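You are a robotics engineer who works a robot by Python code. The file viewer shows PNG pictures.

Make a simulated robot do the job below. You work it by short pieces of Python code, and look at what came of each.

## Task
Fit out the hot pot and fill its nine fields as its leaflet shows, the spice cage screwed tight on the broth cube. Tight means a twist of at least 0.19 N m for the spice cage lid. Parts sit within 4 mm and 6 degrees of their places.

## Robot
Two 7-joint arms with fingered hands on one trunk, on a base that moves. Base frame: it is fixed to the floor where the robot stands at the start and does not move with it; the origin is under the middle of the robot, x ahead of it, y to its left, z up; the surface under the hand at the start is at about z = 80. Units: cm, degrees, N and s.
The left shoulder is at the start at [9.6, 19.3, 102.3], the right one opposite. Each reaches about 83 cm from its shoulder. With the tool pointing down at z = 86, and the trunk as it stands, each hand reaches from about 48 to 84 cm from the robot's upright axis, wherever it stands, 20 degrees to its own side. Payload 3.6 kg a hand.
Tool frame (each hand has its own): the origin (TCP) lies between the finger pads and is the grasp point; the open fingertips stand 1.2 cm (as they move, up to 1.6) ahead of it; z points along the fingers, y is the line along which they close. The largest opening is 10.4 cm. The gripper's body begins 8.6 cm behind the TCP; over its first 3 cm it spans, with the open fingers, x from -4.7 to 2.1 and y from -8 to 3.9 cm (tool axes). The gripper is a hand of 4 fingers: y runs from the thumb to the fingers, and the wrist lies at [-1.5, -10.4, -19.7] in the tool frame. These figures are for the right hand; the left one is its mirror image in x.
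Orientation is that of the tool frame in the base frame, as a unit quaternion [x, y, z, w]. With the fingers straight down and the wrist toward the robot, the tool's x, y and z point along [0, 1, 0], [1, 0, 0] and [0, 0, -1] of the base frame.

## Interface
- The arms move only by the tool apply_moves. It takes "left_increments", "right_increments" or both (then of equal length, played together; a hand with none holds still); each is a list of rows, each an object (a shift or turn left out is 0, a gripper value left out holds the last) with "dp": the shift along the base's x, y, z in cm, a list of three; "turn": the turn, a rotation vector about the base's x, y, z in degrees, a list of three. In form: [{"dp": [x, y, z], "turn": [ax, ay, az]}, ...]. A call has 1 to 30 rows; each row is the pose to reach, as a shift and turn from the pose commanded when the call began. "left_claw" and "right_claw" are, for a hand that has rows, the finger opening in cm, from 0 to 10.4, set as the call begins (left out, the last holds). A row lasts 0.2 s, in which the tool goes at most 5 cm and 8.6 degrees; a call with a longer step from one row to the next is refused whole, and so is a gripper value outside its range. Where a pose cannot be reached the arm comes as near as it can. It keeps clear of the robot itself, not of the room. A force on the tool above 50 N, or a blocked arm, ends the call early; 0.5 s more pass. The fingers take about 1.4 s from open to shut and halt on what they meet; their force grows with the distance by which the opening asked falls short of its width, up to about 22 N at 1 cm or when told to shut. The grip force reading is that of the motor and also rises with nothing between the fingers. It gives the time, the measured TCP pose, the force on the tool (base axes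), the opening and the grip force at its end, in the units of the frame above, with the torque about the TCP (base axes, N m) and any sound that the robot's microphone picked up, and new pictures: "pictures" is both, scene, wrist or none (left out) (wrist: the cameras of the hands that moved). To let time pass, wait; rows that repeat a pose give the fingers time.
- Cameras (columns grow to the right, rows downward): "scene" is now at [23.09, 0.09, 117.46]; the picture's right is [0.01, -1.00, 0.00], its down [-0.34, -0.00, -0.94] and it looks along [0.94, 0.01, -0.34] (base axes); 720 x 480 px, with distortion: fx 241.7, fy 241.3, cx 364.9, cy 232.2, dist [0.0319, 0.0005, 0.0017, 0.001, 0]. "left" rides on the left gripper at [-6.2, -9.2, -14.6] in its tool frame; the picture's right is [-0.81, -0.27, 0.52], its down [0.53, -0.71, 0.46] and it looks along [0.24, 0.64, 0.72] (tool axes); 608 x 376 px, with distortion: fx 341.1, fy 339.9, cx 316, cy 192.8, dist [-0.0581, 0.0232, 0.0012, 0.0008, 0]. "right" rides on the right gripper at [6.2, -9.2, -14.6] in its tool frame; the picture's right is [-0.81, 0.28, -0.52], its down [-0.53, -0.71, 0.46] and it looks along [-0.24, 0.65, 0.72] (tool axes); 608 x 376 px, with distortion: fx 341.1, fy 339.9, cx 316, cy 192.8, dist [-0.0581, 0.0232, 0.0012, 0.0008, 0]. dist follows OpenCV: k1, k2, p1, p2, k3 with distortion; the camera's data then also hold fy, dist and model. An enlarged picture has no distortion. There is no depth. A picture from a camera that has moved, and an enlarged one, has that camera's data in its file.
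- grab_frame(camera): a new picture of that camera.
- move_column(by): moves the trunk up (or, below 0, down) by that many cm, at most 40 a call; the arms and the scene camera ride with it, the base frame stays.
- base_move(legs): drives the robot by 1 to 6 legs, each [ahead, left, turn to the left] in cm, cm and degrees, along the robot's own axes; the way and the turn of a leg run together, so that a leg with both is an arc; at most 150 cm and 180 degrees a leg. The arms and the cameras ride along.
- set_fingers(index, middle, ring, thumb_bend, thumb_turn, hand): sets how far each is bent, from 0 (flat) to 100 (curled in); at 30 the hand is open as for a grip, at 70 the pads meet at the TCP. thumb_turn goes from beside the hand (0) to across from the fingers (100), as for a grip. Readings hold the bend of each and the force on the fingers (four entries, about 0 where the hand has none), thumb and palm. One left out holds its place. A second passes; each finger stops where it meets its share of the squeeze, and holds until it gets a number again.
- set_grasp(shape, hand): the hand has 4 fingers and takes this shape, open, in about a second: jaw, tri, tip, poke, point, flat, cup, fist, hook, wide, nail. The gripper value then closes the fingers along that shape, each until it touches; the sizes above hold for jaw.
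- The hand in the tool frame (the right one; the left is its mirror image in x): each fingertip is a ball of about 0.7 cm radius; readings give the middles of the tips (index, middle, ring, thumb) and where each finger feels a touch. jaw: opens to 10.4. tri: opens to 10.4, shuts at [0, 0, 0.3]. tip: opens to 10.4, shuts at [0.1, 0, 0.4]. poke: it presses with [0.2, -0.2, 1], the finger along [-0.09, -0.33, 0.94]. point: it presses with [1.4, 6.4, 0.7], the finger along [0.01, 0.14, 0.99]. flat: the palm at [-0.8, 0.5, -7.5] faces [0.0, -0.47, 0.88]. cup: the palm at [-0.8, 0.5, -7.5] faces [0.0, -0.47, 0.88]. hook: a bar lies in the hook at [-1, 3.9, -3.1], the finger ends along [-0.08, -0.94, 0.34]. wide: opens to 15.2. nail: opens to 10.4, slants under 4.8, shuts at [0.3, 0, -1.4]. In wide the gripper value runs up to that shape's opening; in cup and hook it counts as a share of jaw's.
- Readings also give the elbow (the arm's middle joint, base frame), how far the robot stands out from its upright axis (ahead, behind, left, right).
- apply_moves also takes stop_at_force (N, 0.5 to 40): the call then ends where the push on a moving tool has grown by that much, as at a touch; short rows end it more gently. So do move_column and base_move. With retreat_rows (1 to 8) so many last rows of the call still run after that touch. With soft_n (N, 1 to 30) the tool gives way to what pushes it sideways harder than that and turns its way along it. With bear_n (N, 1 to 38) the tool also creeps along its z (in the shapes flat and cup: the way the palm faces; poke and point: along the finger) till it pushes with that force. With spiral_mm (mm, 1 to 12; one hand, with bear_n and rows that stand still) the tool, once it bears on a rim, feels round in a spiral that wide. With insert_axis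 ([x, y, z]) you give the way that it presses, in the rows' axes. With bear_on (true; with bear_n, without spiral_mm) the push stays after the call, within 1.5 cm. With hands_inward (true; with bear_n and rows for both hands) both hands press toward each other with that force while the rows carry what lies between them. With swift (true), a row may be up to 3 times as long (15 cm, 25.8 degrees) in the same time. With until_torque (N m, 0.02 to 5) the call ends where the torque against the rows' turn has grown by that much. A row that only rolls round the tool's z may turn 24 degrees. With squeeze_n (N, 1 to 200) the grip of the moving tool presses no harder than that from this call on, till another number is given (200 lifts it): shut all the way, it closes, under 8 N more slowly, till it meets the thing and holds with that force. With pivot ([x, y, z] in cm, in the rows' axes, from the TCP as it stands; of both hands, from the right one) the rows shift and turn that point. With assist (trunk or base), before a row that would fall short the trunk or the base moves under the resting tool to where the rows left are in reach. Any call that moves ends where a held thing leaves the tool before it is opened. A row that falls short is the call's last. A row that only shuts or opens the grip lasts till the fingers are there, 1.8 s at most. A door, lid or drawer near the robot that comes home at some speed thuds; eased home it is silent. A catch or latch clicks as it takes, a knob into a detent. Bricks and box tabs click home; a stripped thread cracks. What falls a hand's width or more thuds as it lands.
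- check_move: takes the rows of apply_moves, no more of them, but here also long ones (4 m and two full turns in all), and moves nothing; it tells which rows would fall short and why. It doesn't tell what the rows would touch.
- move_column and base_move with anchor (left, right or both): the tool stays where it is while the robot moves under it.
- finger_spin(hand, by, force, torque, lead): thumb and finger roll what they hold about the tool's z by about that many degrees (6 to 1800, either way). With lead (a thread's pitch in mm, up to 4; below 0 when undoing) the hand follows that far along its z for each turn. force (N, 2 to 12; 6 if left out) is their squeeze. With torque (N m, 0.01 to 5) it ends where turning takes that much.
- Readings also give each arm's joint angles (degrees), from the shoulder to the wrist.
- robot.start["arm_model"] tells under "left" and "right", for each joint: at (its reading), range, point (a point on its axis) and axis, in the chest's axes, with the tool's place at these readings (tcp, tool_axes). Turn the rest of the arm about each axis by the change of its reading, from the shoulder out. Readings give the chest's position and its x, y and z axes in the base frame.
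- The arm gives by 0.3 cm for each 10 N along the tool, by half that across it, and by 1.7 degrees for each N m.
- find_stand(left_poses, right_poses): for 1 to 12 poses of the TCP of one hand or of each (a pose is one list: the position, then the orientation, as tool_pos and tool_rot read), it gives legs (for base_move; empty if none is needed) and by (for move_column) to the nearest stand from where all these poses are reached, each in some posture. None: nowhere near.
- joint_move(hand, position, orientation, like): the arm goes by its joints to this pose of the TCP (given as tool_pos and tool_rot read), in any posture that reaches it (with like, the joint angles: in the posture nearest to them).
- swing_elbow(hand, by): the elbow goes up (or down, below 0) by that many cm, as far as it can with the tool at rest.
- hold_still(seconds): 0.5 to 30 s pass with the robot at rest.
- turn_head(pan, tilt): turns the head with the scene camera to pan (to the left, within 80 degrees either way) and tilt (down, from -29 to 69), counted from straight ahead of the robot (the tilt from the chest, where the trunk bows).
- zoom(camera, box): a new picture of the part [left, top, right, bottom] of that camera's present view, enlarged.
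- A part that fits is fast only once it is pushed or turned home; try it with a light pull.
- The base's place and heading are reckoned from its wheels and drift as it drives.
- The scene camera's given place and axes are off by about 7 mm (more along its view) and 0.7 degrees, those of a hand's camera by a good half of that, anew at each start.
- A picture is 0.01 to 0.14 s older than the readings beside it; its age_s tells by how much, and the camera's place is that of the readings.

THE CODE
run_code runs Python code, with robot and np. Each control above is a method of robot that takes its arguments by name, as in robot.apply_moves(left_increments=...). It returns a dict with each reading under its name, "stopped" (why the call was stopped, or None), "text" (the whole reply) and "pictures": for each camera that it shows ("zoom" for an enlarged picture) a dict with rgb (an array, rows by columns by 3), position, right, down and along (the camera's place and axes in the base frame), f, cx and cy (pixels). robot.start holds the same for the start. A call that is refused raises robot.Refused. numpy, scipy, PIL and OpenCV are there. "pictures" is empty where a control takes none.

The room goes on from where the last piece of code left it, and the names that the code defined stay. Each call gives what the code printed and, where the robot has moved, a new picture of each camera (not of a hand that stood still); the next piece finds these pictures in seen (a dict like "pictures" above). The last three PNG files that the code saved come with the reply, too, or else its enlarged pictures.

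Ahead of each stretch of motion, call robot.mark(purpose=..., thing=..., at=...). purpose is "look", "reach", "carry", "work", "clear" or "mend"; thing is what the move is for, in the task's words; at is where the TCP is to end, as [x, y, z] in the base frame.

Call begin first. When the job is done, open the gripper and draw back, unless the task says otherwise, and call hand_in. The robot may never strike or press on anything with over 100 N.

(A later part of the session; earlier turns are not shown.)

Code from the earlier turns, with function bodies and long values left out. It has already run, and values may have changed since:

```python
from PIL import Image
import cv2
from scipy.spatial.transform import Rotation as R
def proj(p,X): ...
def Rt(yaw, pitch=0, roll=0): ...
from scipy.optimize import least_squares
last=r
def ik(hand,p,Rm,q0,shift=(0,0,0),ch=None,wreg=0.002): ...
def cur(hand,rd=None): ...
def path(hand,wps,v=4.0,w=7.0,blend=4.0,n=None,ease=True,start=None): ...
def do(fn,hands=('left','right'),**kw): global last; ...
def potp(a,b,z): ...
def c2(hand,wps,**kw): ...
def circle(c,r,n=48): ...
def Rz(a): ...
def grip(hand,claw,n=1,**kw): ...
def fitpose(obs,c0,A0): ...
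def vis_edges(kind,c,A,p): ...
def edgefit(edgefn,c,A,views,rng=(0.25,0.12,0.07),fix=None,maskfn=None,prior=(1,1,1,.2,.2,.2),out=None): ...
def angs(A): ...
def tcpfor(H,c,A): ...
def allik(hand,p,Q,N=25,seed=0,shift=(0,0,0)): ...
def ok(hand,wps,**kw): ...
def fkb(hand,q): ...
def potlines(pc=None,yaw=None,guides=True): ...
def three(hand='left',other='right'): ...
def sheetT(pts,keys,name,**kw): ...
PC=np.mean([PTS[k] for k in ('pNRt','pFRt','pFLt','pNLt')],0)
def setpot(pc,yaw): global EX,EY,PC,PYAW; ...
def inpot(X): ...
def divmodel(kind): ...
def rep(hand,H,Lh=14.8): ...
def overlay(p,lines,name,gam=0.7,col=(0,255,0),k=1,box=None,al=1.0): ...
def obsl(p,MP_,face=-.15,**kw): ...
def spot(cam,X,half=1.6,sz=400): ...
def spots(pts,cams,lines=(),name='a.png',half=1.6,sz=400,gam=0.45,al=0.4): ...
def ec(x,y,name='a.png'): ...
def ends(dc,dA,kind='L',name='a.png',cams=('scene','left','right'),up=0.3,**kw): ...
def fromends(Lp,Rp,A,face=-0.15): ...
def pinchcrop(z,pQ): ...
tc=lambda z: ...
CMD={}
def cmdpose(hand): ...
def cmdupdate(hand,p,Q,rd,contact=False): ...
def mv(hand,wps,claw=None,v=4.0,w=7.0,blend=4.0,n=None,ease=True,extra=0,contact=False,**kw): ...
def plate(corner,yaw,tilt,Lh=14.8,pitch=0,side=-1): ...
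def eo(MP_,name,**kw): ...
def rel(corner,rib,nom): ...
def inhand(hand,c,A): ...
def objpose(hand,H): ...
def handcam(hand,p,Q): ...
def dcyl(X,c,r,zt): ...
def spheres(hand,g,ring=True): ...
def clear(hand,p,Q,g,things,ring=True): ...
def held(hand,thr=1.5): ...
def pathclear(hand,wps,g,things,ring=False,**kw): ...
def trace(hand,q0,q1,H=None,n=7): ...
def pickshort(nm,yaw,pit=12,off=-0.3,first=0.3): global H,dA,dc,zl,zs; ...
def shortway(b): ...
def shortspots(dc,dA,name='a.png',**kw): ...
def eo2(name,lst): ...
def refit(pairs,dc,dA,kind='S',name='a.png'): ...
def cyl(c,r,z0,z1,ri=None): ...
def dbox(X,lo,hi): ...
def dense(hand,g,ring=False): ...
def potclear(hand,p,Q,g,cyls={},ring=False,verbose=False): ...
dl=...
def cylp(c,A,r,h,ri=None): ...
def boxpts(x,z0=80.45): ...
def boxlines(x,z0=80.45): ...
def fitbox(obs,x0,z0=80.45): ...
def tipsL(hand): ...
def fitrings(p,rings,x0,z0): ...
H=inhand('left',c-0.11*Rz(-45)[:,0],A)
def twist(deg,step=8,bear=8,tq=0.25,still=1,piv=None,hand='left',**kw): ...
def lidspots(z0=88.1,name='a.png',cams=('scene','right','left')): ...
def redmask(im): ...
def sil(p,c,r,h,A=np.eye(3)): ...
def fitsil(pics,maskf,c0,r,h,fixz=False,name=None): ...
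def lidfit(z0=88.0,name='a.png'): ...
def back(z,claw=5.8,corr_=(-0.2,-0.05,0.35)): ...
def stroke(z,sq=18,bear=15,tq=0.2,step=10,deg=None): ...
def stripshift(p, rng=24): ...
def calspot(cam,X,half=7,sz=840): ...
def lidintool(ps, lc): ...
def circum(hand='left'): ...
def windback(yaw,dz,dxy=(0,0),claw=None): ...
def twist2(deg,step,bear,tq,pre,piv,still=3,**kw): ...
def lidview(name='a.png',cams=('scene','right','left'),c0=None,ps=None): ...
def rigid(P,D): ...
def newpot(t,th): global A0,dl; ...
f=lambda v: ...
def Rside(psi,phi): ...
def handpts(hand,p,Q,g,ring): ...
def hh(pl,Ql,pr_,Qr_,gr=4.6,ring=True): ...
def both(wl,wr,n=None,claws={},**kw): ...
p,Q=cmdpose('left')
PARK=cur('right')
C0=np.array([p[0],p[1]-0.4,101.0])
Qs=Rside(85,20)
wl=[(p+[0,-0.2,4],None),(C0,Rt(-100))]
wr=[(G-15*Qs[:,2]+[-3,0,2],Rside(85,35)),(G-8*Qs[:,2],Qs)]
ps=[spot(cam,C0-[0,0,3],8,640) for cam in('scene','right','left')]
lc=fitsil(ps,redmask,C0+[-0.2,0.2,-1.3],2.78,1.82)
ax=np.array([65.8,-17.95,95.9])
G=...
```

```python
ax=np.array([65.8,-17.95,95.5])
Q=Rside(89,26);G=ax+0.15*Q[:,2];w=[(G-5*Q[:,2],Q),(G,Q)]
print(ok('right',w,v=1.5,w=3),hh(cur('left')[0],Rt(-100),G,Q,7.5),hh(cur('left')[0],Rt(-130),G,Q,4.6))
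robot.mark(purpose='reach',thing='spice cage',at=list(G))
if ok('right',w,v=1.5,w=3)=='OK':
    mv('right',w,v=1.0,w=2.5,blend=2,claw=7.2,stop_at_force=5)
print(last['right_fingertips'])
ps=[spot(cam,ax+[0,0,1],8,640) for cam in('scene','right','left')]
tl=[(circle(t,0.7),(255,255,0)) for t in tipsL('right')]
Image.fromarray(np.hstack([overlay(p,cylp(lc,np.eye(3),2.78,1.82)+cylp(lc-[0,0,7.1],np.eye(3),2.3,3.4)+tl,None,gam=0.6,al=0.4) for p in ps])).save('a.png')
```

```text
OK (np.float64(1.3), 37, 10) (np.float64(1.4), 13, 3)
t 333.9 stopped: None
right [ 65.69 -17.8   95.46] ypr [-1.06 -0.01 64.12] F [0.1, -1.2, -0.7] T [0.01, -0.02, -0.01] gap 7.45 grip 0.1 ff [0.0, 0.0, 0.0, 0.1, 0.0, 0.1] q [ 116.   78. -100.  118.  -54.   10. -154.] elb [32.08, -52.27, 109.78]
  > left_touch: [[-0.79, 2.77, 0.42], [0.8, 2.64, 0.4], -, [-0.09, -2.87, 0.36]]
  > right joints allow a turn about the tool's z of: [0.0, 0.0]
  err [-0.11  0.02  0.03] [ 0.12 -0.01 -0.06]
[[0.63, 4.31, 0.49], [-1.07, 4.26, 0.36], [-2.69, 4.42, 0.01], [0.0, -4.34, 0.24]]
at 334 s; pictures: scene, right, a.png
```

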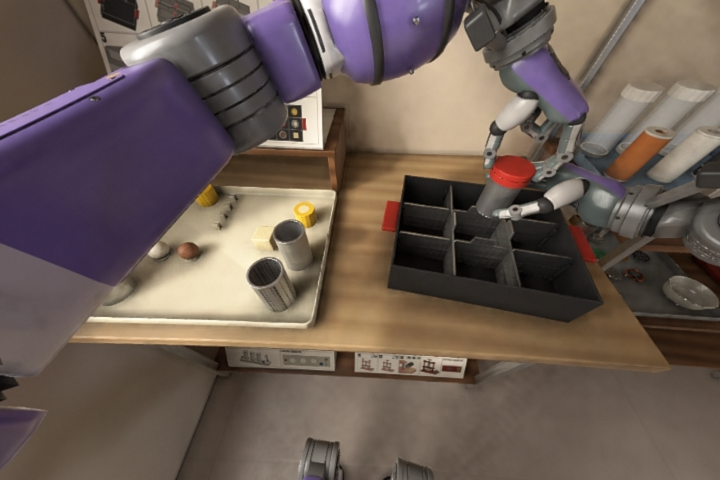

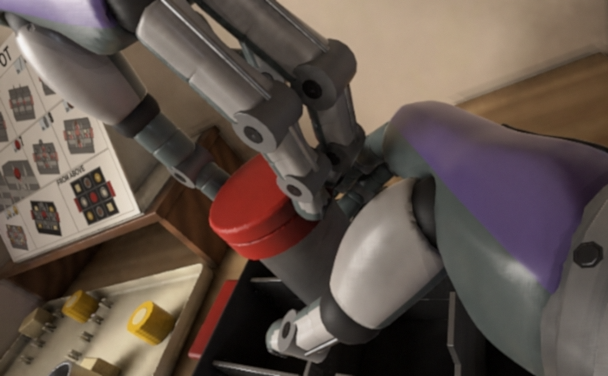

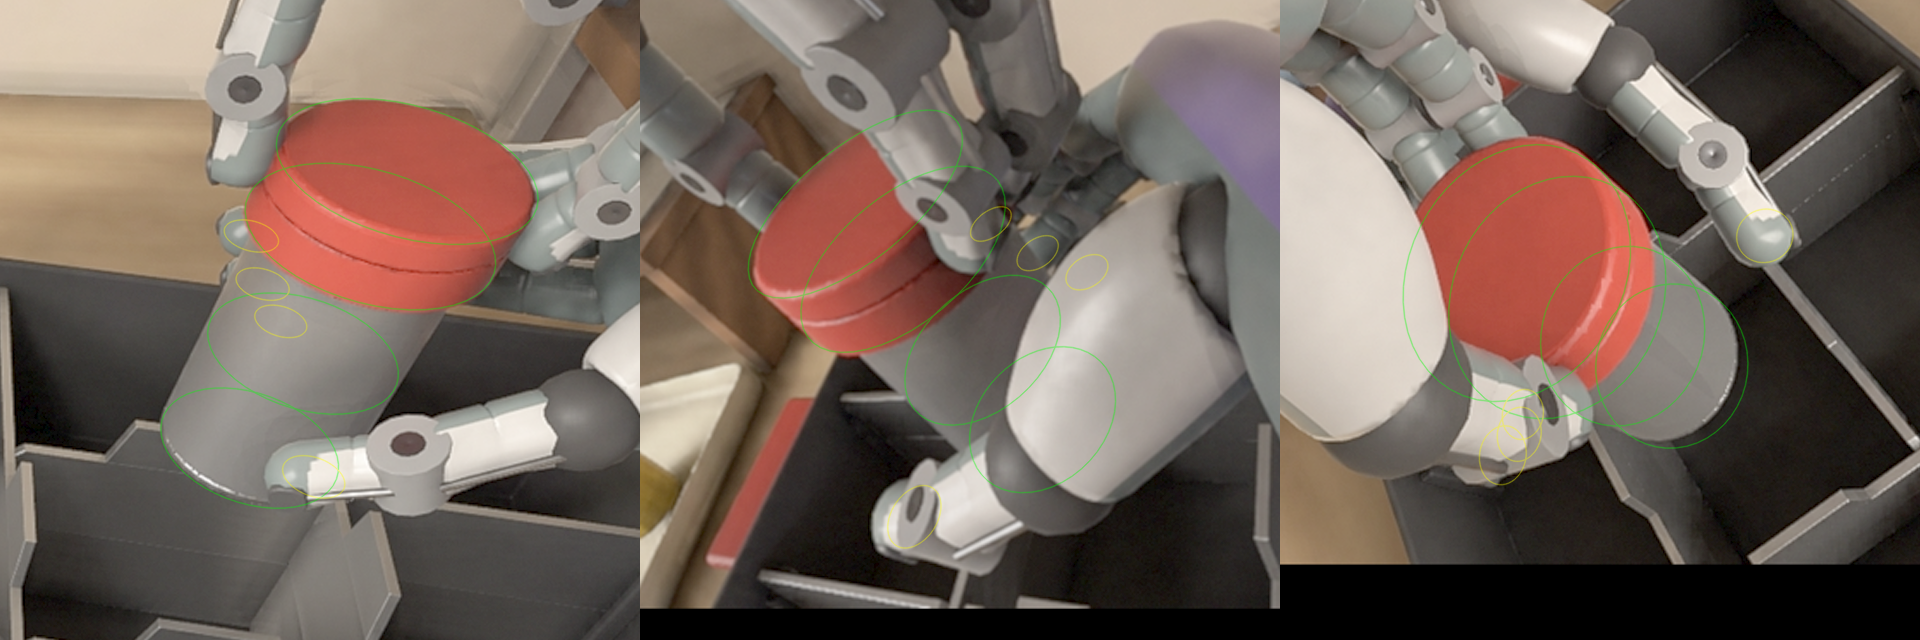

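```python
do(robot.apply_moves,right_increments=[{'dp':[0.05,-0.2,0]}]+[{'dp':[0.1,-0.38,0]}]*6,right_claw=0,squeeze_n=22)
if not held('right',6): do(robot.apply_moves,right_increments=[{'dp':[0,0,0]}]*2,right_claw=0)
print(last['right_fingertips'],last['right_finger forces'])
if held('right',6):
    robot.mark(purpose='work',thing='spice cage lid',at=list(cur('left')[0]))
    rows=[{'turn':[0,0,-1.2]}]+[{'turn':[0,0,-1.2-2.2*i]} for i in range(1,15)]
    do(robot.apply_moves,left_increments=rows,pivot=[0.03,0,0],until_torque=0.29)
    CMD.pop('left',None);CMD.pop('right',None);print(last['left_fingertips'],last['right_fingertips'])
```

```text
t 335.8 stopped: None
left [ 65.83 -18.14 100.65] ypr [-100.67   -0.22    0.14] F [-0.2, -0.3, -0.1] T [0.04, 0.02, 0.01] gap 4.44 grip 22.2 ff [11.7, 9.9, 0.1, 0.0, 20.8, 0.0] q [124.   4. -74.  67. 108. -75. -38.] elb [54.09, 15.37, 113.0]
right [ 65.86 -18.21  95.42] ypr [-1.1  -0.08 64.05] F [0.2, 0.0, 0.4] T [-0.03, -0.01, -0.01] gap 3.88 grip 22.4 ff [4.3, 2.1, 1.8, 0.0, 7.7, 0.0] q [ 114.   78.  -98.  117.  -52.   11. -156.] elb [31.93, -52.41, 109.77]
  > left_mean force: [-0.22, -0.03, -0.25]
  > left_touch: [[-0.85, 2.78, 0.45], [0.8, 2.63, 0.31], -, [-0.11, -2.75, 0.31]]
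  > right_mean force: [0.39, 0.12, -0.29]
  > right_touch: [[0.38, 2.04, 0.26], [-1.07, 1.9, 0.52], [-2.63, 1.73, 0.4], [-0.01, -2.65, 0.21]]
  > right joints allow a turn about the tool's z of: [0.0, 0.0]
[[0.61, 2.42, 0.38], [-1.05, 2.45, 0.42], [-2.66, 2.12, 0.1], [-0.03, -3.11, 0.37]] [4.3, 2.1, 1.8, 0.0, 7.7, 0.0]
t 338.1 stopped: stopped in row 6 (left hand): the torque grew by the amount asked; the commanded pose is now the measured one
left [ 66.01 -18.22 100.68] ypr [-110.51   -0.68    0.12] F [-0.6, -2.9, -0.7] T [-0.05, 0.05, 0.27] gap 4.34 grip 22.2 ff [12.4, 12.1, 0.0, 0.1, 20.6, 0.0] q [123.   0. -72.  59. 111. -82. -50.] elb [54.02, 13.56, 112.81]
right [ 65.81 -18.35  95.26] ypr [-1.97 -0.4  63.95] F [-0.6, 2.6, 1.2] T [-0.07, -0.01, -0.31] gap 3.35 grip 22.2 ff [11.4, 7.5, 4.0, 0.0, 24.1, 0.0] q [ 116.   78. -100.  118.  -54.    9. -154.] elb [31.61, -52.35, 109.81]
  > left_touch: [[-0.82, 2.87, 0.41], [0.88, 2.61, 0.5], -, [-0.15, -2.63, 0.35]]
  > right_touch: [[0.66, 1.95, 0.18], [-1.1, 1.86, 0.47], [-2.6, 1.52, 0.2], [0.14, -2.71, 0.23]]
  > left joints allow a turn about the tool's z of: [20.0, -160.0]
  > stopped in row 6 (left hand): the torque grew by the amount asked; the commanded pose is now the measured one
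[[-0.75, 3.21, 0.38], [0.95, 3.02, 0.38], [2.46, -0.4, -6.6], [-0.04, -3.19, 0.31]] [[0.59, 2.32, 0.44], [-1.21, 2.19, 0.28], [-2.69, 1.83, -0.01], [0.12, -3.08, 0.23]]
at 338 s; pictures: scene, right, left
```

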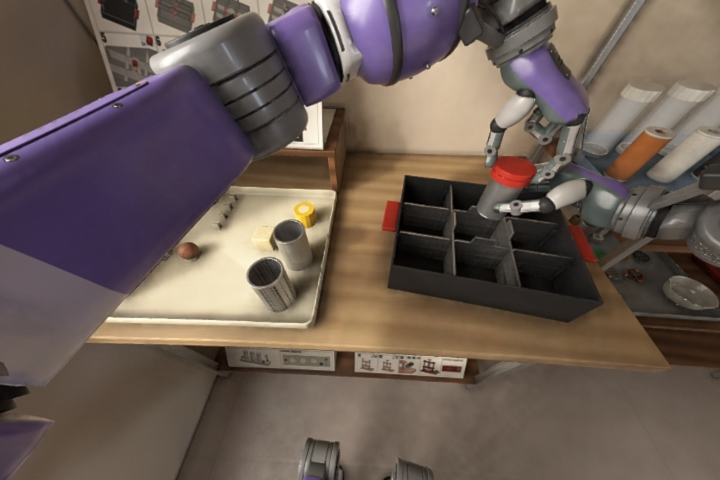

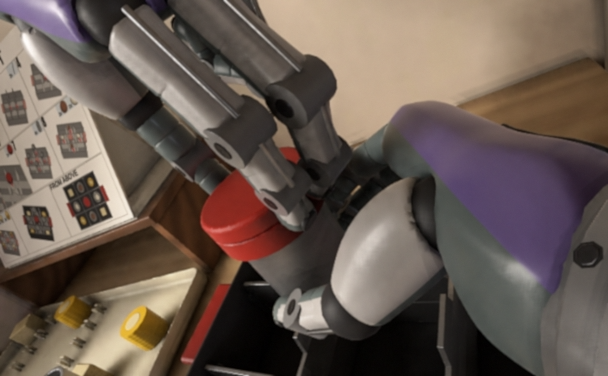

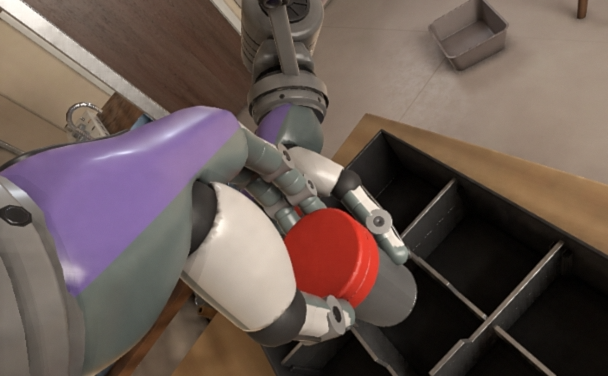

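```python
robot.mark(purpose='clear',thing='spice cage',at=list(PARK[0]))
do(robot.apply_moves,left_increments=[{'turn':[0,0,2.5]},{'turn':[0,0,4.]}])
do(robot.apply_moves,right_increments=[{'dp':[0,0,0]}],right_claw=7.2)
CMD.pop('left',None);CMD.pop('right',None)
pr,Qr=cur('right')
mv('right',[(pr-7*Qr[:,2],Rside(88,32))],v=1.8,ease=False)
robot.mark(purpose='carry',thing='spice cage',at=list(potp(0,0,89.3)))
pr,Qr=cmdpose('right');p,Q=cmdpose('left')
wr=[(np.array([59,-33,104.0]),Rside(88,55)),(PARK[0],Rt(0))]
wl=[(np.array([65.9,-18.0,95]),Rt(-65)),(np.array([65.95,-17.95,90.3]),Rt(-58))]
print(both(wl,wr,check=True,v=2.0,w=5));pathclear('right',wr,8,{'post':((69.7,-45.9),1.8,200),'pot':(PC[:2],20,88.9)},ring=True,v=2,w=6)
both(wl,wr,v=2.0,w=5,claws={'right':10.4})
lc,ps=lidview(c0=potp(0,0,88.7))
```

```text
t 338.9 stopped: None
left [ 65.96 -18.21 100.7 ] ypr [-106.44   -0.65    0.33] F [-0.5, -2.3, -2.0] T [-0.06, 0.04, 0.23] gap 4.33 grip 21.8 ff [11.1, 12.5, 0.0, 0.1, 19.6, 0.1] q [123.   2. -72.  63. 109. -79. -45.] elb [54.24, 13.97, 112.61]
right [ 65.84 -18.35  95.29] ypr [-1.88 -0.26 63.95] F [0.5, 3.2, 1.1] T [-0.03, 0.0, -0.18] gap 3.35 grip 22.0 ff [12.0, 7.7, 4.2, 0.1, 23.7, 0.1] q [ 116.   78. -100.  118.  -54.   10. -154.] elb [31.61, -52.35, 109.81]
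  > left_touch: [[-0.81, 2.66, 0.46], [0.68, 2.69, 0.53], -, [0.11, -2.78, 0.31]]
  > right_touch: [[0.59, 1.87, 0.16], [-1.1, 1.83, 0.38], [-2.55, 1.52, 0.34], [0.03, -2.64, 0.25]]
  > left joints allow a turn about the tool's z of: [30.0, -150.0]
t 340.2 stopped: None
left [ 65.98 -18.21 100.8 ] ypr [-106.8    -0.52    0.42] F [0.8, -0.2, -0.7] T [0.01, 0.05, 0.03] gap 4.28 grip 21.9 ff [11.8, 10.5, 0.0, 0.0, 21.4, 0.0] q [123.   2. -72.  63. 109. -79. -45.] elb [54.24, 13.97, 112.61]
right [ 65.74 -18.25  95.34] ypr [-1.59 -0.25 63.99] F [-0.1, 0.3, 0.1] T [0.01, 0.02, 0.02] gap 7.01 grip 0.1 ff [0.1, 0.0, 0.0, 0.1, 0.0, 0.0] q [ 115.   78.  -99.  118.  -53.   10. -155.] elb [31.61, -52.35, 109.81]
  > left_mean force: [-0.53, -0.62, -1.09]
  > left_touch: [[-0.8, 2.66, 0.41], [0.69, 2.63, 0.55], -, [0.01, -2.62, 0.23]]
  > right_mean force: [0.65, 0.79, 0.57]
  > right joints allow a turn about the tool's z of: [0.0, 0.0]
t 341.6 stopped: None
right [ 65.63 -24.44  98.26] ypr [-2.07 -0.05 58.13] F [0.0, -0.6, 0.3] T [-0.01, 0.05, -0.01] gap 7.02 grip 0.0 ff [0.0, 0.0, 0.0, 0.0, 0.1, 0.0] q [ 119.   85.  -95.  114.  -54.   24. -154.] elb [28.34, -53.43, 110.78]
  > left_touch: [[-0.86, 2.7, 0.38], [0.7, 2.59, 0.51], -, [-0.16, -2.85, 0.34]]
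  > right joints allow a turn about the tool's z of: [0.0, 0.0]
  err [ 0.08  0.1  -0.15] [ 0.13 -0.06 -0.07]
every row is in reach
clearance: post 6.5(row 4,s11), pot 6.6(row 0,s21)
t 345.2 stopped: None
left [ 66.08 -17.99  90.4 ] ypr [-58.31   0.17  -0.19] F [-0.8, -0.2, -0.8] T [-0.01, -0.03, 0.0] gap 4.26 grip 22.4 ff [11.7, 10.0, 0.0, 0.1, 21.4, 0.0] q [120.  12. -90.  91.  73. -56.  26.] elb [54.07, 19.38, 110.34]
right [ 52.84 -41.2  112.17] ypr [-0.16  0.08  0.08] F [-0.3, -0.9, -0.2] T [0.01, 0.0, -0.01] gap 9.81 grip 0.0 ff [0.1, 0.0, 0.0, 0.0, 0.0, 0.0] q [ 139.   93.  -61.  120.  -85.   97. -152.] elb [23.22, -53.65, 113.01]
  > left_touch: [[-0.77, 2.67, 0.36], [0.68, 2.54, 0.46], -, [-0.08, -2.82, 0.26]]
  > left joints allow a turn about the tool's z of: [80.0, -110.0]
  > right joints allow a turn about the tool's z of: [30.0, -10.0]
scene shift cm [ 0.07 -0.04]
right shift cm [0.04 0.16]
left shift cm [-0.15 -0.1 ]
lid bottom centre [ 0.06  0.06 88.91]
at 346 s; pictures: scene, right, left, a.png
```

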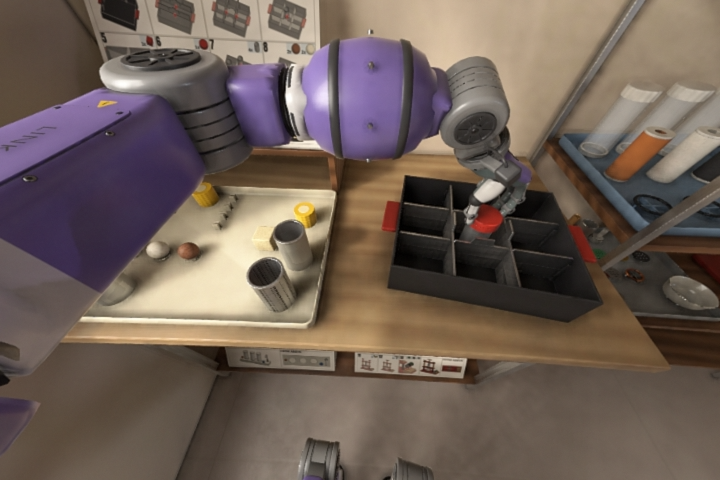

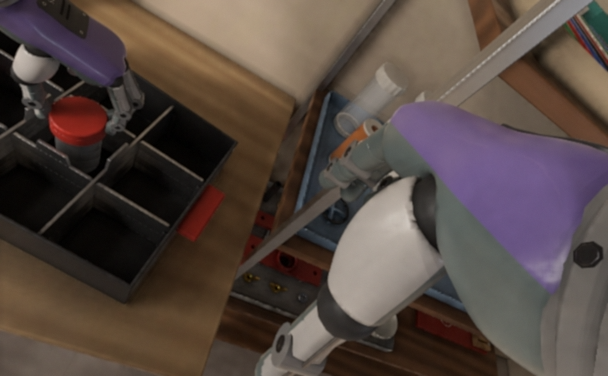

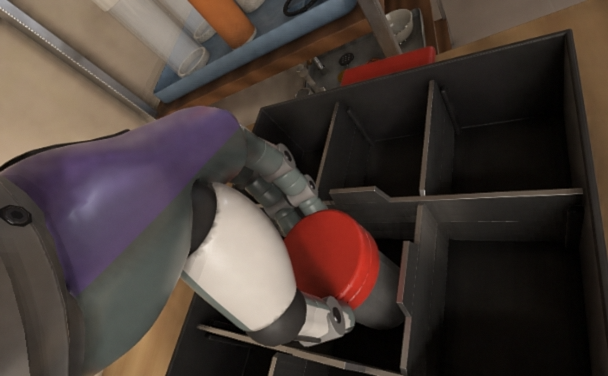

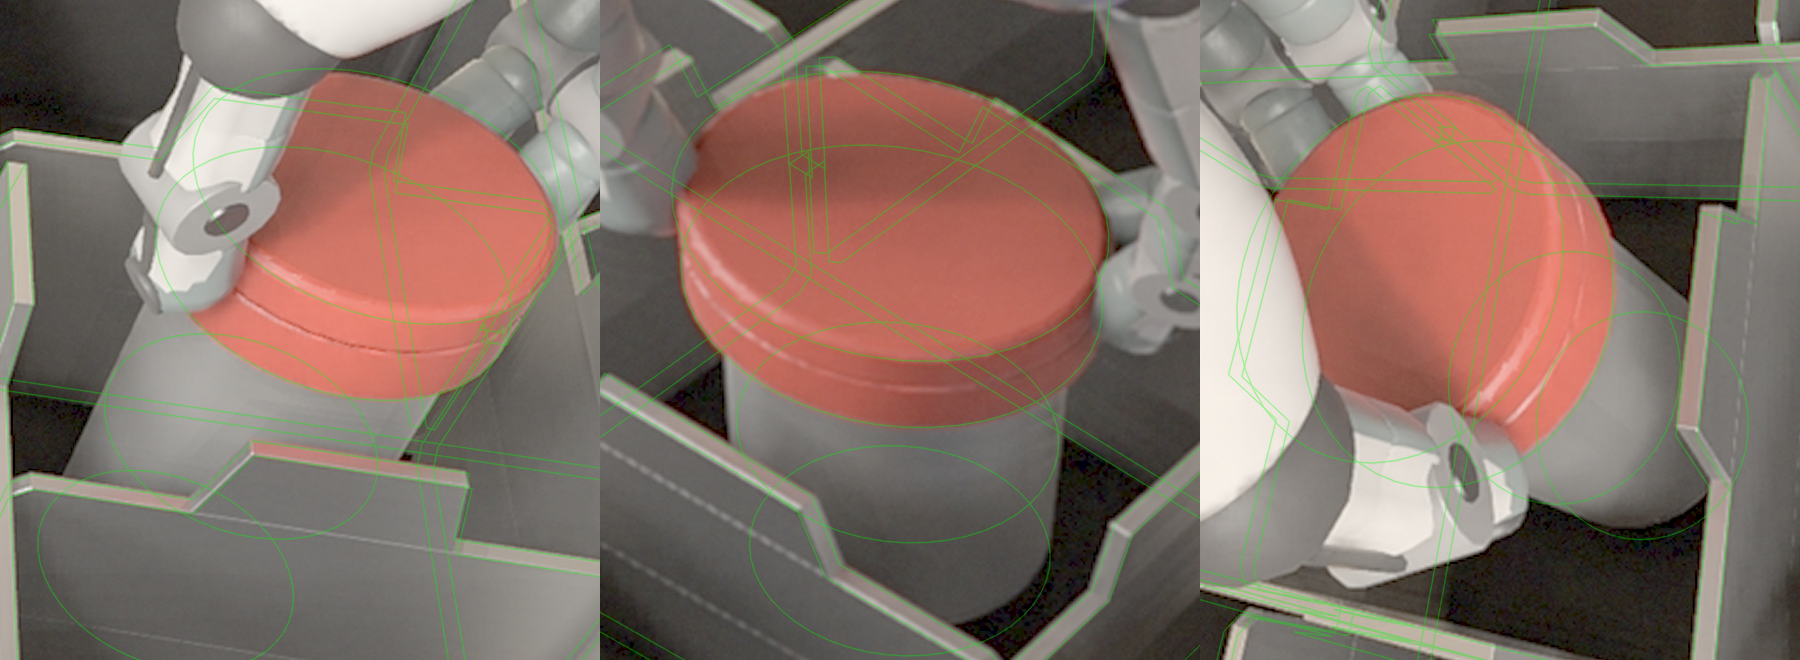

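```python
p,Q=cmdpose('left')
mv('left',[(p+[-0.05,0,-1.45],None)],v=0.3,stop_at_force=2.5,contact=True)
lc,ps=lidview(c0=potp(0,0,87.7))
def follow(hand,wps,q=None,start=None,**kw):
    p0,Q0=start or cmdpose(hand);q=np.array(last[hand+'_joint angles']) if q is None else q;worst=0;mx=np.zeros(7)
    for r_ in path(hand,wps,start=(p0,Q0),**kw):
        q,e,pts=ik(hand,p0+r_['dp'],R.from_rotvec(r_['turn'],degrees=True).as_matrix()@Q0,q);worst=max(worst,e)
    return round(worst,1),np.round(q)
BK={'B':np.array([56.9,15.9]),'perf':np.array([48.5,16.35]),'M':np.array([45.0,45.53]),'Lb':np.array([44.97,52.0])}
for nm in('B','perf'):
    for yaw in(-60,-80,-100,-120,-135):
        g=np.r_[BK[nm],88.9];w=[(p+[0,1,5],None),(g+[3,-6,7],Rt(yaw)),(g,None),(g+[0,0,10],None)]
        print(nm,yaw,ok('left',w),follow('left',w[:3]))
```

```text
t 349.9 stopped: stopped in row 6 (left hand): the force on the tool changed by as much as was asked; the commanded pose now lies on the row's line, as far along as the tool got
left [ 66.14 -18.    89.29] ypr [-58.31   0.17  -0.19] F [-0.2, 0.0, 0.1] T [0.01, 0.0, -0.02] gap 4.28 grip 22.6 ff [11.5, 10.5, 0.0, 0.0, 21.3, 0.0] q [119.  12. -91.  91.  72. -55.  27.] elb [53.71, 19.63, 109.78]
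  > left_touch: [[-0.8, 2.64, 0.41], [0.78, 2.58, 0.51], -, [-0.14, -2.76, 0.2]]
  > left joints allow a turn about the tool's z of: [80.0, -110.0]
  > stopped in row 6 (left hand): the force on the tool changed by as much as was asked; the commanded pose now lies on the row's line, as far along as the tool got
  err [ 0.17 -0.03  0.39] [ 0.02  0.13 -0.16]
scene shift cm [ 0.07 -0.02]
right shift cm [0.   0.16]
left shift cm [-0.13 -0.1 ]
lid bottom centre [ 0.09  0.05 87.78]
B -60 OK (np.float64(0.0), array([113.,  78., -87., 127.,  93., -51., -13.]))
B -80 OK (np.float64(0.0), array([109.,  73., -80., 119., 108., -60., -41.]))
B -100 OK (np.float64(0.0), array([105.,  67., -75., 111., 116., -72., -61.]))
B -120 OK (np.float64(0.0), array([105.,  60., -73., 104., 118., -86., -77.]))
B -135 OK (np.float64(0.0), array([105.,  55., -72., 100., 118., -95., -88.]))
perf -60 : rorow 13: joint 4 at its  (np.float64(0.4), array([ 125.,   91., -100.,  143.,   91.,  -49.,  -10.]))
perf -80 OK (np.float64(0.0), array([111.,  87., -85., 136., 107., -55., -38.]))
perf -100 OK (np.float64(0.0), array([106.,  80., -79., 129., 116., -66., -58.]))
perf -120 OK (np.float64(0.0), array([103.,  73., -75., 124., 119., -79., -73.]))
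perf -135 OK (np.float64(0.0), array([103.,  67., -73., 120., 120., -88., -82.]))
at 361 s; pictures: scene, left, a.png
```

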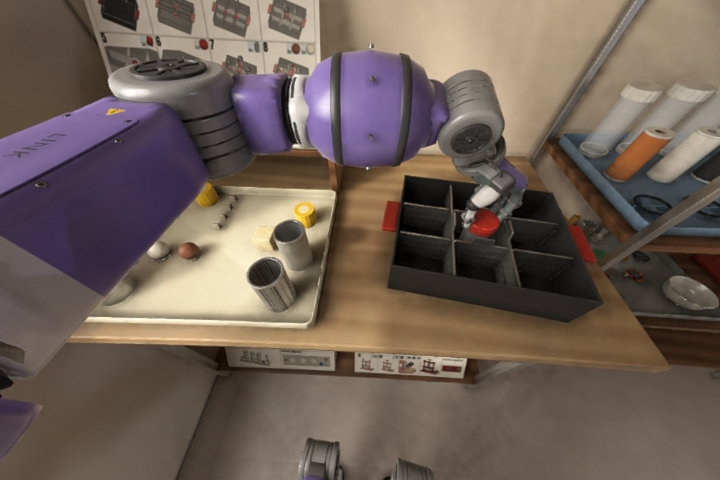

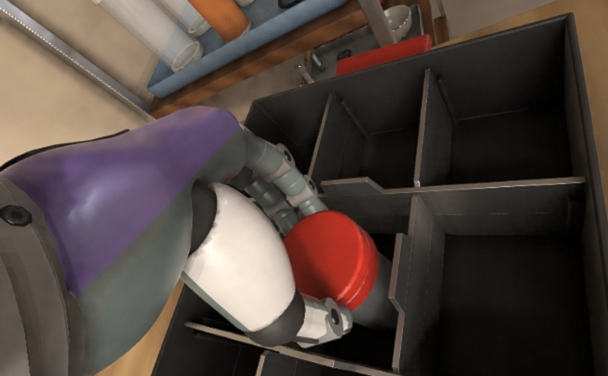

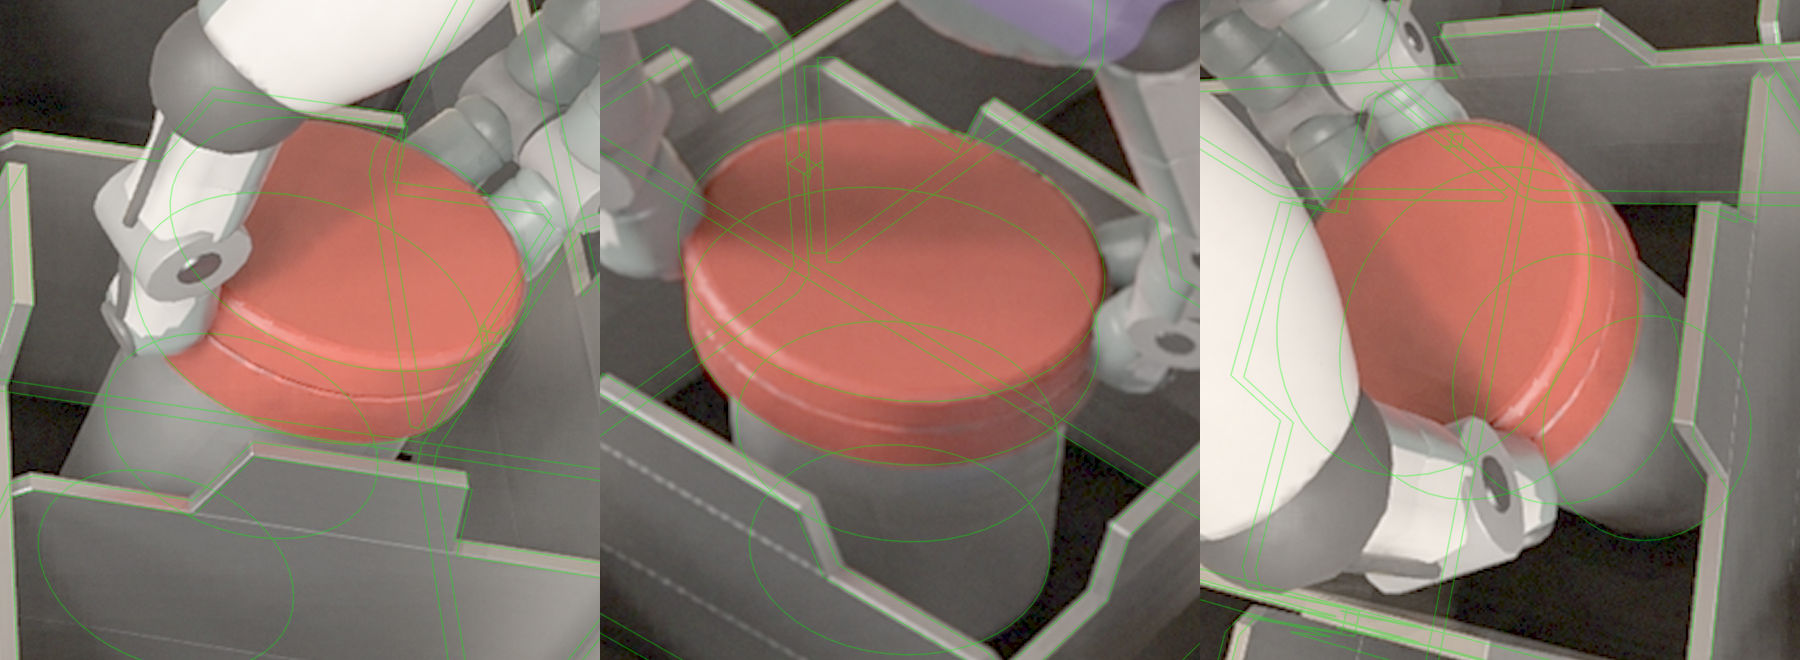

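```python
def ringshift(p,c,ro,ri,rng=0.7):
    M=np.zeros(p['rgb'].shape[:2],np.uint8)
    cv2.fillPoly(M,[np.round(proj(p,circle(c,r,90))*16).astype(np.int32) for r in(ro,ri)],255,cv2.LINE_AA,4)
    k=p['f']/np.linalg.norm(c-p['position']);n=int(rng*k)
    g=np.log(p['rgb'].astype(np.float32).mean(2)+8);g=cv2.GaussianBlur(g,(0,0),k*0.025)
    m=cv2.GaussianBlur(M.astype(np.float32)/255,(0,0),k*0.025)
    gr=lambda a:(cv2.Sobel(a,cv2.CV_32F,1,0),cv2.Sobel(a,cv2.CV_32F,0,1))
    def ten(a,cap):
        x,y=gr(a);mag=np.hypot(x,y)+1e-9;w=np.minimum(mag,cap)/mag**2;return (x*x-y*y)*w,2*x*y*w
    I=ten(g,0.25*50/k);T=ten(m,9)
    r=sum(cv2.matchTemplate(cv2.copyMakeBorder(a,n,n,n,n,cv2.BORDER_CONSTANT,0),b,cv2.TM_CCORR) for a,b in zip(I,T))
    j,i=np.unravel_index(r.argmax(),r.shape);return proj(p,c)[0]+[i-n,j-n],k
def ringfit(ps,c0,ro=2.74,ri=2.28,zw=0.0):
    ob=[ringshift(p,c0,ro,ri) for p in ps]
    f=lambda x:np.r_[np.concatenate([(proj(p,x)[0]-uv)/k for p,(uv,k) in zip(ps,ob)]),zw*(x[2]-c0[2])]
    s=least_squares(f,c0);print('ring res',np.round(np.abs(s.fun).max(),2),end=' ');return s.x
def show(ps,lines,name='a.png',gam=0.5,al=0.4):
    Image.fromarray(np.hstack([overlay(p,lines,None,gam=gam,al=al) for p in ps])).save(name)
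def bklines(c,A=np.eye(3)): return cylp(c-9.15*A[:,2],A,2.74,9.15,2.28)
def hovercheck(top,ro=2.74,ri=2.28):
    ps=[spot(cam,top,5,560) for cam in('scene','left')]
    a=ringfit(ps[:1],top,ro,ri,zw=5);b=ringfit(ps[1:],top,ro,ri,zw=5);print('scene',a,'left',b)
    show(ps,bklines(a)+[(L_,(255,255,0)) for L_ in bklines(b)]);return a,b
p0=cmdpose('left')[0]
robot.mark(purpose='clear',thing='spice cage',at=list(p0+[0,0,2.5]))
grip('left',5.7,1)
mv('left',[(p0+[0,0,2.5],None)],v=0.9,ease=False)
Qg=Rt(-70);top=np.r_[BK['B'],89.6];cg=top+[0,0,-0.75]+0.12*Qg[:,1]
robot.mark(purpose='reach',thing='basket',at=list(cg))
w=[(p0+[-0.5,2,5],None),(cg+[1,-3,5.5],Qg),(cg+[0,0,2.6],None)];print(ok('left',w))
mv('left',w,claw=7.4)
a,b=hovercheck(top)
lc,ps=lidview('b.png',cams=('scene','right'),c0=potp(0,0,87.7))
```

```text
t 362.3 stopped: None
left [ 66.15 -18.    89.28] ypr [-58.31   0.17  -0.19] F [0.0, 0.4, 0.7] T [0.02, 0.0, 0.02] gap 5.83 grip 0.1 ff [0.0, 0.0, 0.0, 0.0, 0.1, 0.0] q [119.  12. -91.  91.  72. -55.  27.] elb [53.71, 19.63, 109.78]
  > left_mean force: [-0.15, -0.02, 0.15]
  > right_mean force: [-0.08, -0.19, 0.01]
  > left joints allow a turn about the tool's z of: [80.0, -110.0]
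t 363.4 stopped: None
left [ 65.9  -18.08  91.71] ypr [-58.31   0.06  -0.22] F [-0.9, 0.5, 0.5] T [-0.05, 0.01, 0.01] gap 5.74 grip 0.0 ff [0.0, 0.0, 0.0, 0.1, 0.0, 0.0] q [121.  12. -89.  92.  74. -57.  26.] elb [53.91, 19.42, 111.01]
  > left joints allow a turn about the tool's z of: [80.0, -110.0]
  err [-0.24 -0.08 -0.08] [-0.11 -0.03  0.  ]
OK
t 366.4 stopped: None
left [57.01 15.73 91.42] ypr [-69.49  -0.4    0.28] F [0.6, -0.3, 0.1] T [0.01, 0.01, 0.0] gap 7.37 grip 0.0 ff [0.1, 0.0, 0.0, 0.0, 0.0, 0.1] q [116.  76. -84. 124. 104. -57. -25.] elb [33.4, 45.75, 110.21]
  > left joints allow a turn about the tool's z of: [170.0, -60.0]
  err [ 0.07 -0.06 -0.03] [-0.28 -0.4   0.51]
Traceback (most recent call last):
  File "code184", line 22, in hovercheck
    a=ringfit(ps[:1],top,ro,ri,zw=5);b=ringfit(ps[1:],top,ro,ri,zw=5);print('scene',a,'left',b)
  File "code184", line 14, in ringfit
    ob=[ringshift(p,c0,ro,ri) for p in ps]
        ~~~~~~~~~^^^^^^^^^^^^
  File "code184", line 11, in ringshift
    r=sum(cv2.matchTemplate(cv2.copyMakeBorder(a,n,n,n,n,cv2.BORDER_CONSTANT,0),b,cv2.TM_CCORR) for a,b in zip(I,T))
  File "code184", line 11, in <genexpr>
    r=sum(cv2.matchTemplate(cv2.copyMakeBorder(a,n,n,n,n,cv2.BORDER_CONSTANT,0),b,cv2.TM_CCORR) for a,b in zip(I,T))
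          ~~~~~~~~~~~~~~~~~^^^^^^^^^^^^^^^^^^^^^^^^^^^^^^^^^^^^^^^^^^^^^^^^^^^^^^^^^^^^^^^^^^^^
cv2.error: OpenCV(4.12.0) /io/opencv/modules/imgproc/src/templmatch.cpp:1168: error: (-215:Assertion failed) (depth == CV_8U || depth == CV_32F) && type == _templ.type() && _img.dims() <= 2 in function 'matchTemplate'
at 367 s; pictures: scene, left, 1841_zoom.png, 1843_zoom.png
```

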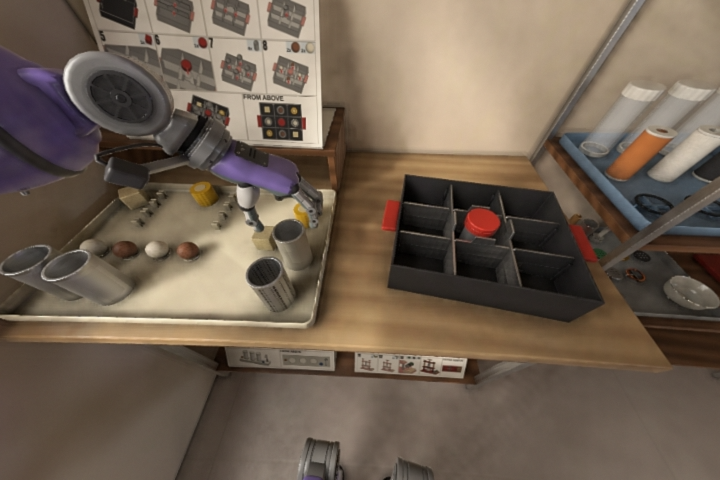

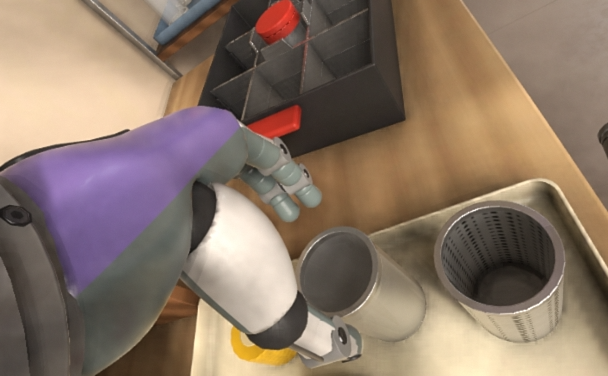

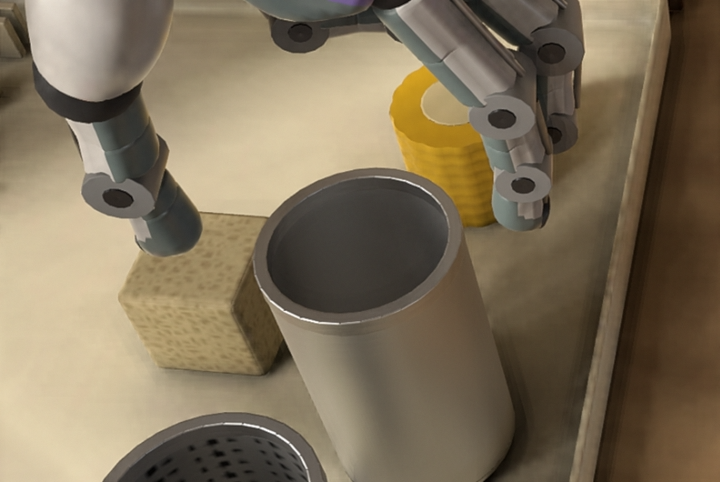

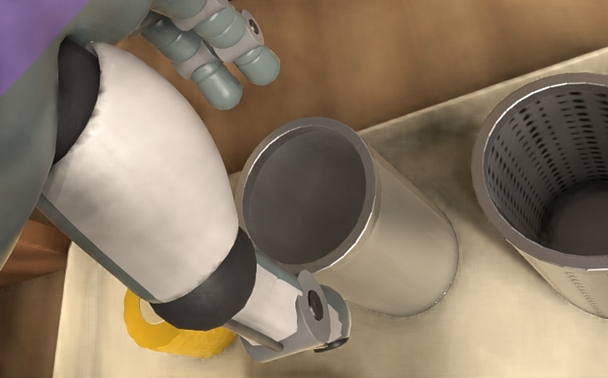

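```python
def ringshift(p,c,ro,ri,rng=0.7):
    M=np.zeros(p['rgb'].shape[:2],np.uint8)
    cv2.fillPoly(M,[np.round(proj(p,circle(c,r,90))*16).astype(np.int32) for r in(ro,ri)],255,cv2.LINE_AA,4)
    k=float(p['f']/np.linalg.norm(c-p['position']));n=int(rng*k)
    g=np.log(p['rgb'].astype(np.float32).mean(2)+8);g=cv2.GaussianBlur(g,(0,0),k*0.025)
    m=cv2.GaussianBlur(M.astype(np.float32)/255,(0,0),k*0.025)
    gr=lambda a:(cv2.Sobel(a,cv2.CV_32F,1,0),cv2.Sobel(a,cv2.CV_32F,0,1))
    def ten(a,cap):
        x,y=gr(a);mag=np.hypot(x,y)+1e-6;w=np.minimum(mag,cap)/mag**2;return ((x*x-y*y)*w).astype(np.float32),(2*x*y*w).astype(np.float32)
    I=ten(g,0.25*50/k);T=ten(m,9)
    r=sum(cv2.matchTemplate(cv2.copyMakeBorder(a,n,n,n,n,cv2.BORDER_CONSTANT,0),b,cv2.TM_CCORR) for a,b in zip(I,T))
    j,i=np.unravel_index(r.argmax(),r.shape);return proj(p,c)[0]+[i-n,j-n],k
a,b=hovercheck(top)
lc,ps=lidview('b.png',cams=('scene','right'),c0=potp(0,0,87.7))
cs=[potp(a_,b_,88.07) for a_,b_ in((12.3,15.3),(12.3,-15.3),(-12.3,-15.3),(-12.3,15.3))]
spots(cs,('scene','right'),potlines(),'c.png',half=1.6,sz=280)
```

```text
ring res 0.0 ring res 0.0 scene [56.96 15.98 89.6 ] left [57.08 15.74 89.6 ]
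scene shift cm [0.07 0.  ]
right shift cm [0.1  0.23]
lid bottom centre [-0.06  0.22 87.78]
at 373 s; pictures: a.png, b.png, c.png
```

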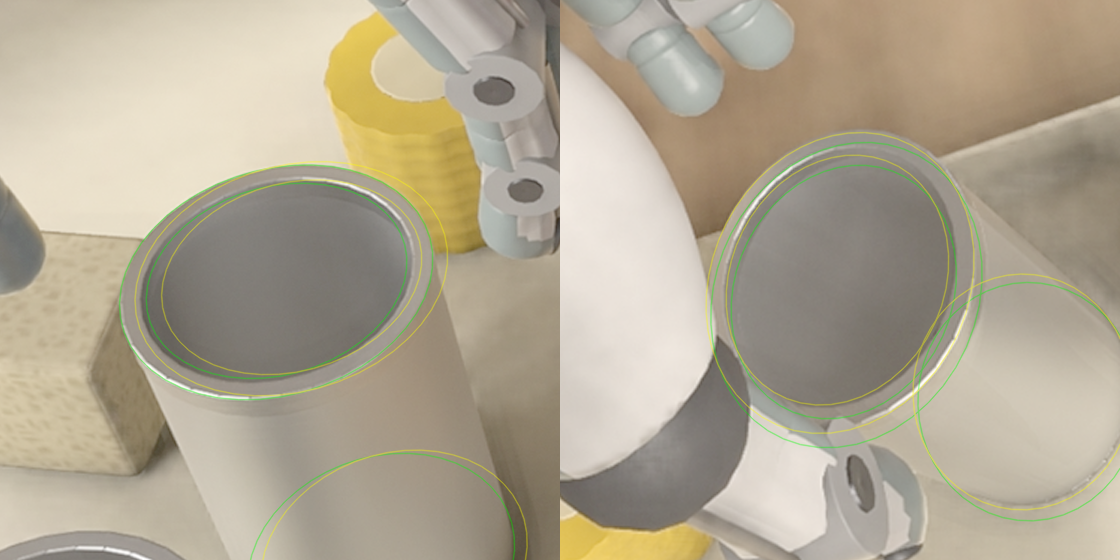

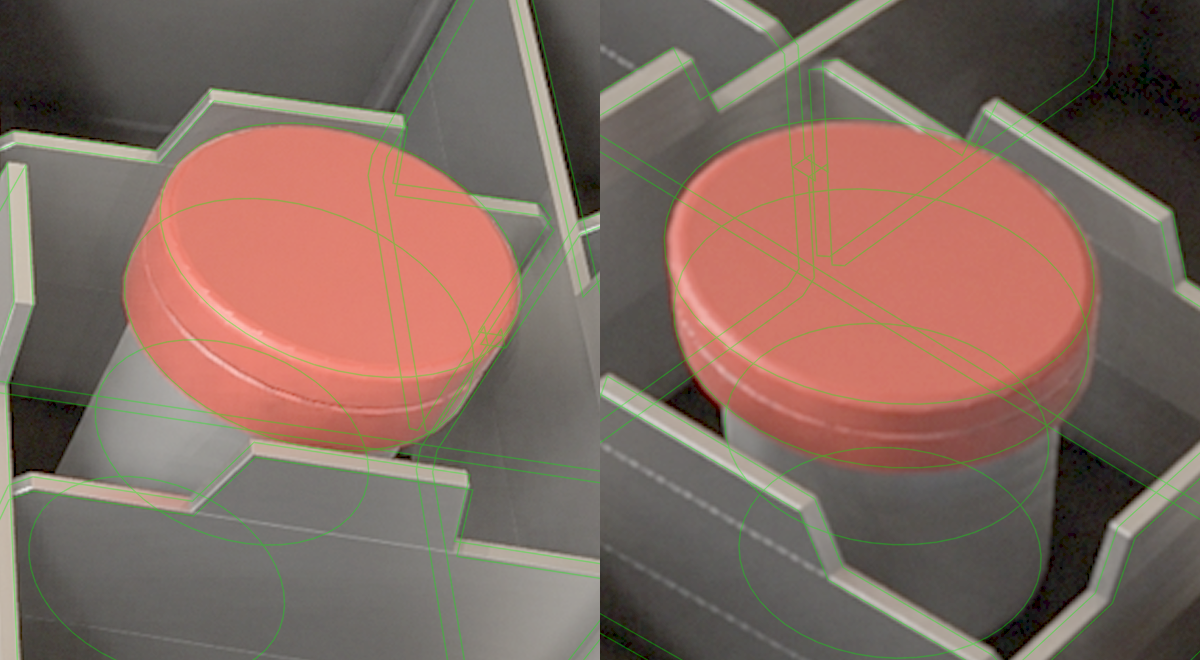

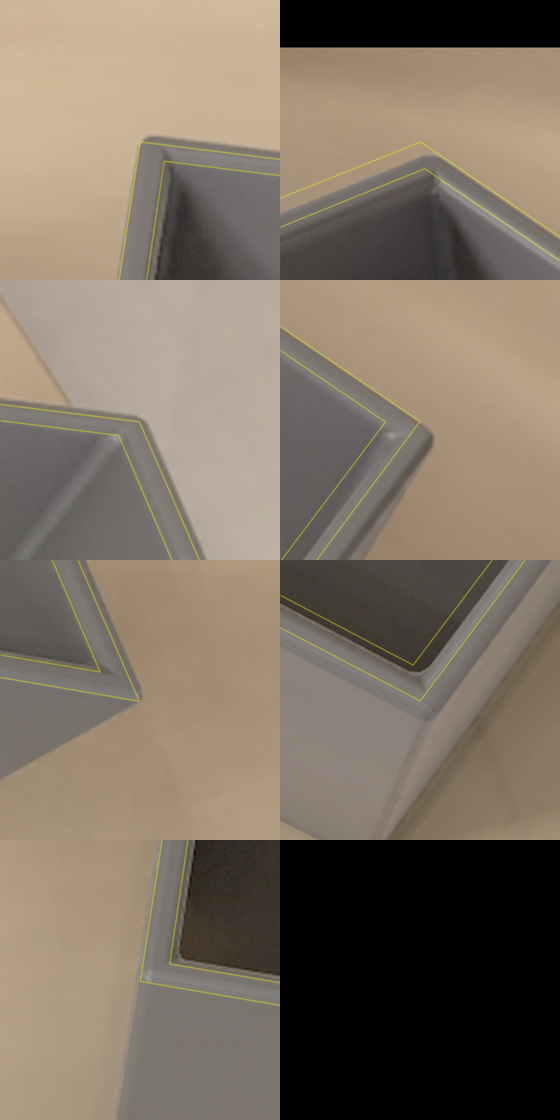

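```python
def pickcyl(top,Qg,depth=0.75,sq=10,yoff=0.1,v=0.8):
    global H,cg
    off=cur('left')[0]-cmdpose('left')[0]
    cg=top+[0,0,-depth]+yoff*Qg[:,1]
    mv('left',[(cg,Qg)],v=v,stop_at_force=4)
    if last['stopped'] and cur('left')[0][2]>cg[2]+0.25: return False
    grip('left',0,2,squeeze_n=sq)
    if not held('left',0.6*sq): grip('left',0,1)
    print(last['left_fingertips'],circum())
    H=inhand('left',top,np.eye(3));print('H',H[0]);return held('left',0.4*sq)
def fieldway(a,b,yaw,yaw0,zc,zend,via):
    A=Rz(yaw-yaw0)
    return via+[tcpfor(H,potp(a*0.9,b+3.0,zc),A),tcpfor(H,potp(a,b,zc-1.2),A),tcpfor(H,potp(a,b,zend),A)],A
def fieldcheck(a,b,z,ro=2.74,ri=2.28,cams=('scene','right','left'),lines=None,name='a.png'):
    X=potp(a,b,z);ps=[]
    for cam in cams:
        try: ps.append(calspot(cam,potp(a*0.85,b*0.85,88.5),7,700))
        except Exception as e: print(cam,'no view')
    c=ringfit(ps,X,ro,ri);print('top',inpot(c))
    if len(ps)>2: print([np.round(inpot(ringfit([ps[i] for i in pr],X,ro,ri)),2) for pr in((0,1),(0,2))])
    Image.fromarray(np.hstack([overlay(p,(lines or bklines)(c)+dl+potlines(guides=False),None,gam=0.45,al=0.35)[30:-30,50:-50] for p in ps])).save(name);return c
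if pickcyl(b,Qg):
    robot.mark(purpose='carry',thing='basket',at=list(potp(8,0,89)))
    w,Ac=fieldway(8,0,-60,-70,100.6,91.0,[(cg+[0,0,4],None),(cg+[3,-3,11.2],None)])
    print(ok('left',w))
    mv('left',w,v=3.0,w=5,blend=2.5,extra=1)
    c=fieldcheck(8,0,91.0)
```

```text
t 376.5 stopped: None
left [57.21 15.76 88.89] ypr [-69.85  -0.13   0.09] F [0.4, -0.5, 0.5] T [0.0, -0.03, 0.0] gap 7.37 grip 0.0 ff [0.0, 0.1, 0.1, 0.1, 0.0, 0.0] q [113.  76. -85. 124. 102. -54. -27.] elb [33.32, 45.38, 109.67]
  > left joints allow a turn about the tool's z of: [170.0, -60.0]
  err [0.09 0.11 0.04] [-0.09 -0.13  0.15]
t 378.3 stopped: None
left [57.21 15.77 88.9 ] ypr [-69.72  -0.15   0.21] F [0.1, 0.1, -0.3] T [0.01, 0.01, 0.0] gap 4.66 grip 10.0 ff [4.1, 3.9, 0.0, 0.0, 8.0, 0.1] q [113.  76. -85. 124. 102. -54. -27.] elb [33.32, 45.38, 109.67]
  > left_mean force: [0.07, 0.2, 0.09]
  > left_touch: [[-0.66, 2.54, 0.38], [0.74, 2.43, 0.44], -, [-0.12, -2.74, 0.29]]
  > right_mean force: [0.26, -0.29, 0.01]
  > left joints allow a turn about the tool's z of: [170.0, -60.0]
[[-0.9, 2.94, 0.45], [0.97, 2.91, 0.47], [2.53, -0.65, -5.84], [-0.05, -3.18, 0.3]] (array([-0.01, -0.06]), np.float64(3.12441282375499), np.float64(0.4066666666666667))
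H [-0.03 -0.08 -0.74]
OK
t 383.3 stopped: None
left [ 73.76 -18.27  90.25] ypr [-59.51  -0.08  -0.14] F [0.1, -0.3, -0.5] T [-0.02, 0.04, -0.01] gap 4.59 grip 9.9 ff [4.9, 4.8, 0.0, 0.1, 9.5, 0.0] q [120.   6. -90.  68.  86. -52.   5.] elb [54.33, 16.02, 110.22]
  > left_touch: [[-0.65, 2.46, 0.37], [0.83, 2.36, 0.45], -, [-0.04, -2.76, 0.38]]
  > left joints allow a turn about the tool's z of: [40.0, -90.0]
  err [-0.06 -0.08 -0.01] [-0.12  0.12  0.45]
scene shift cm [0.06 0.02]
right shift cm [0.  0.2]
left shift cm [ 0.   -0.06]
ring res 0.15 top [ 7.68  0.12 91.18]
ring res 0.01 ring res 0.17 [array([ 7.85,  0.19, 91.08]), array([ 7.46,  0.2 , 91.35])]
at 384 s; pictures: scene, left, a.png
```

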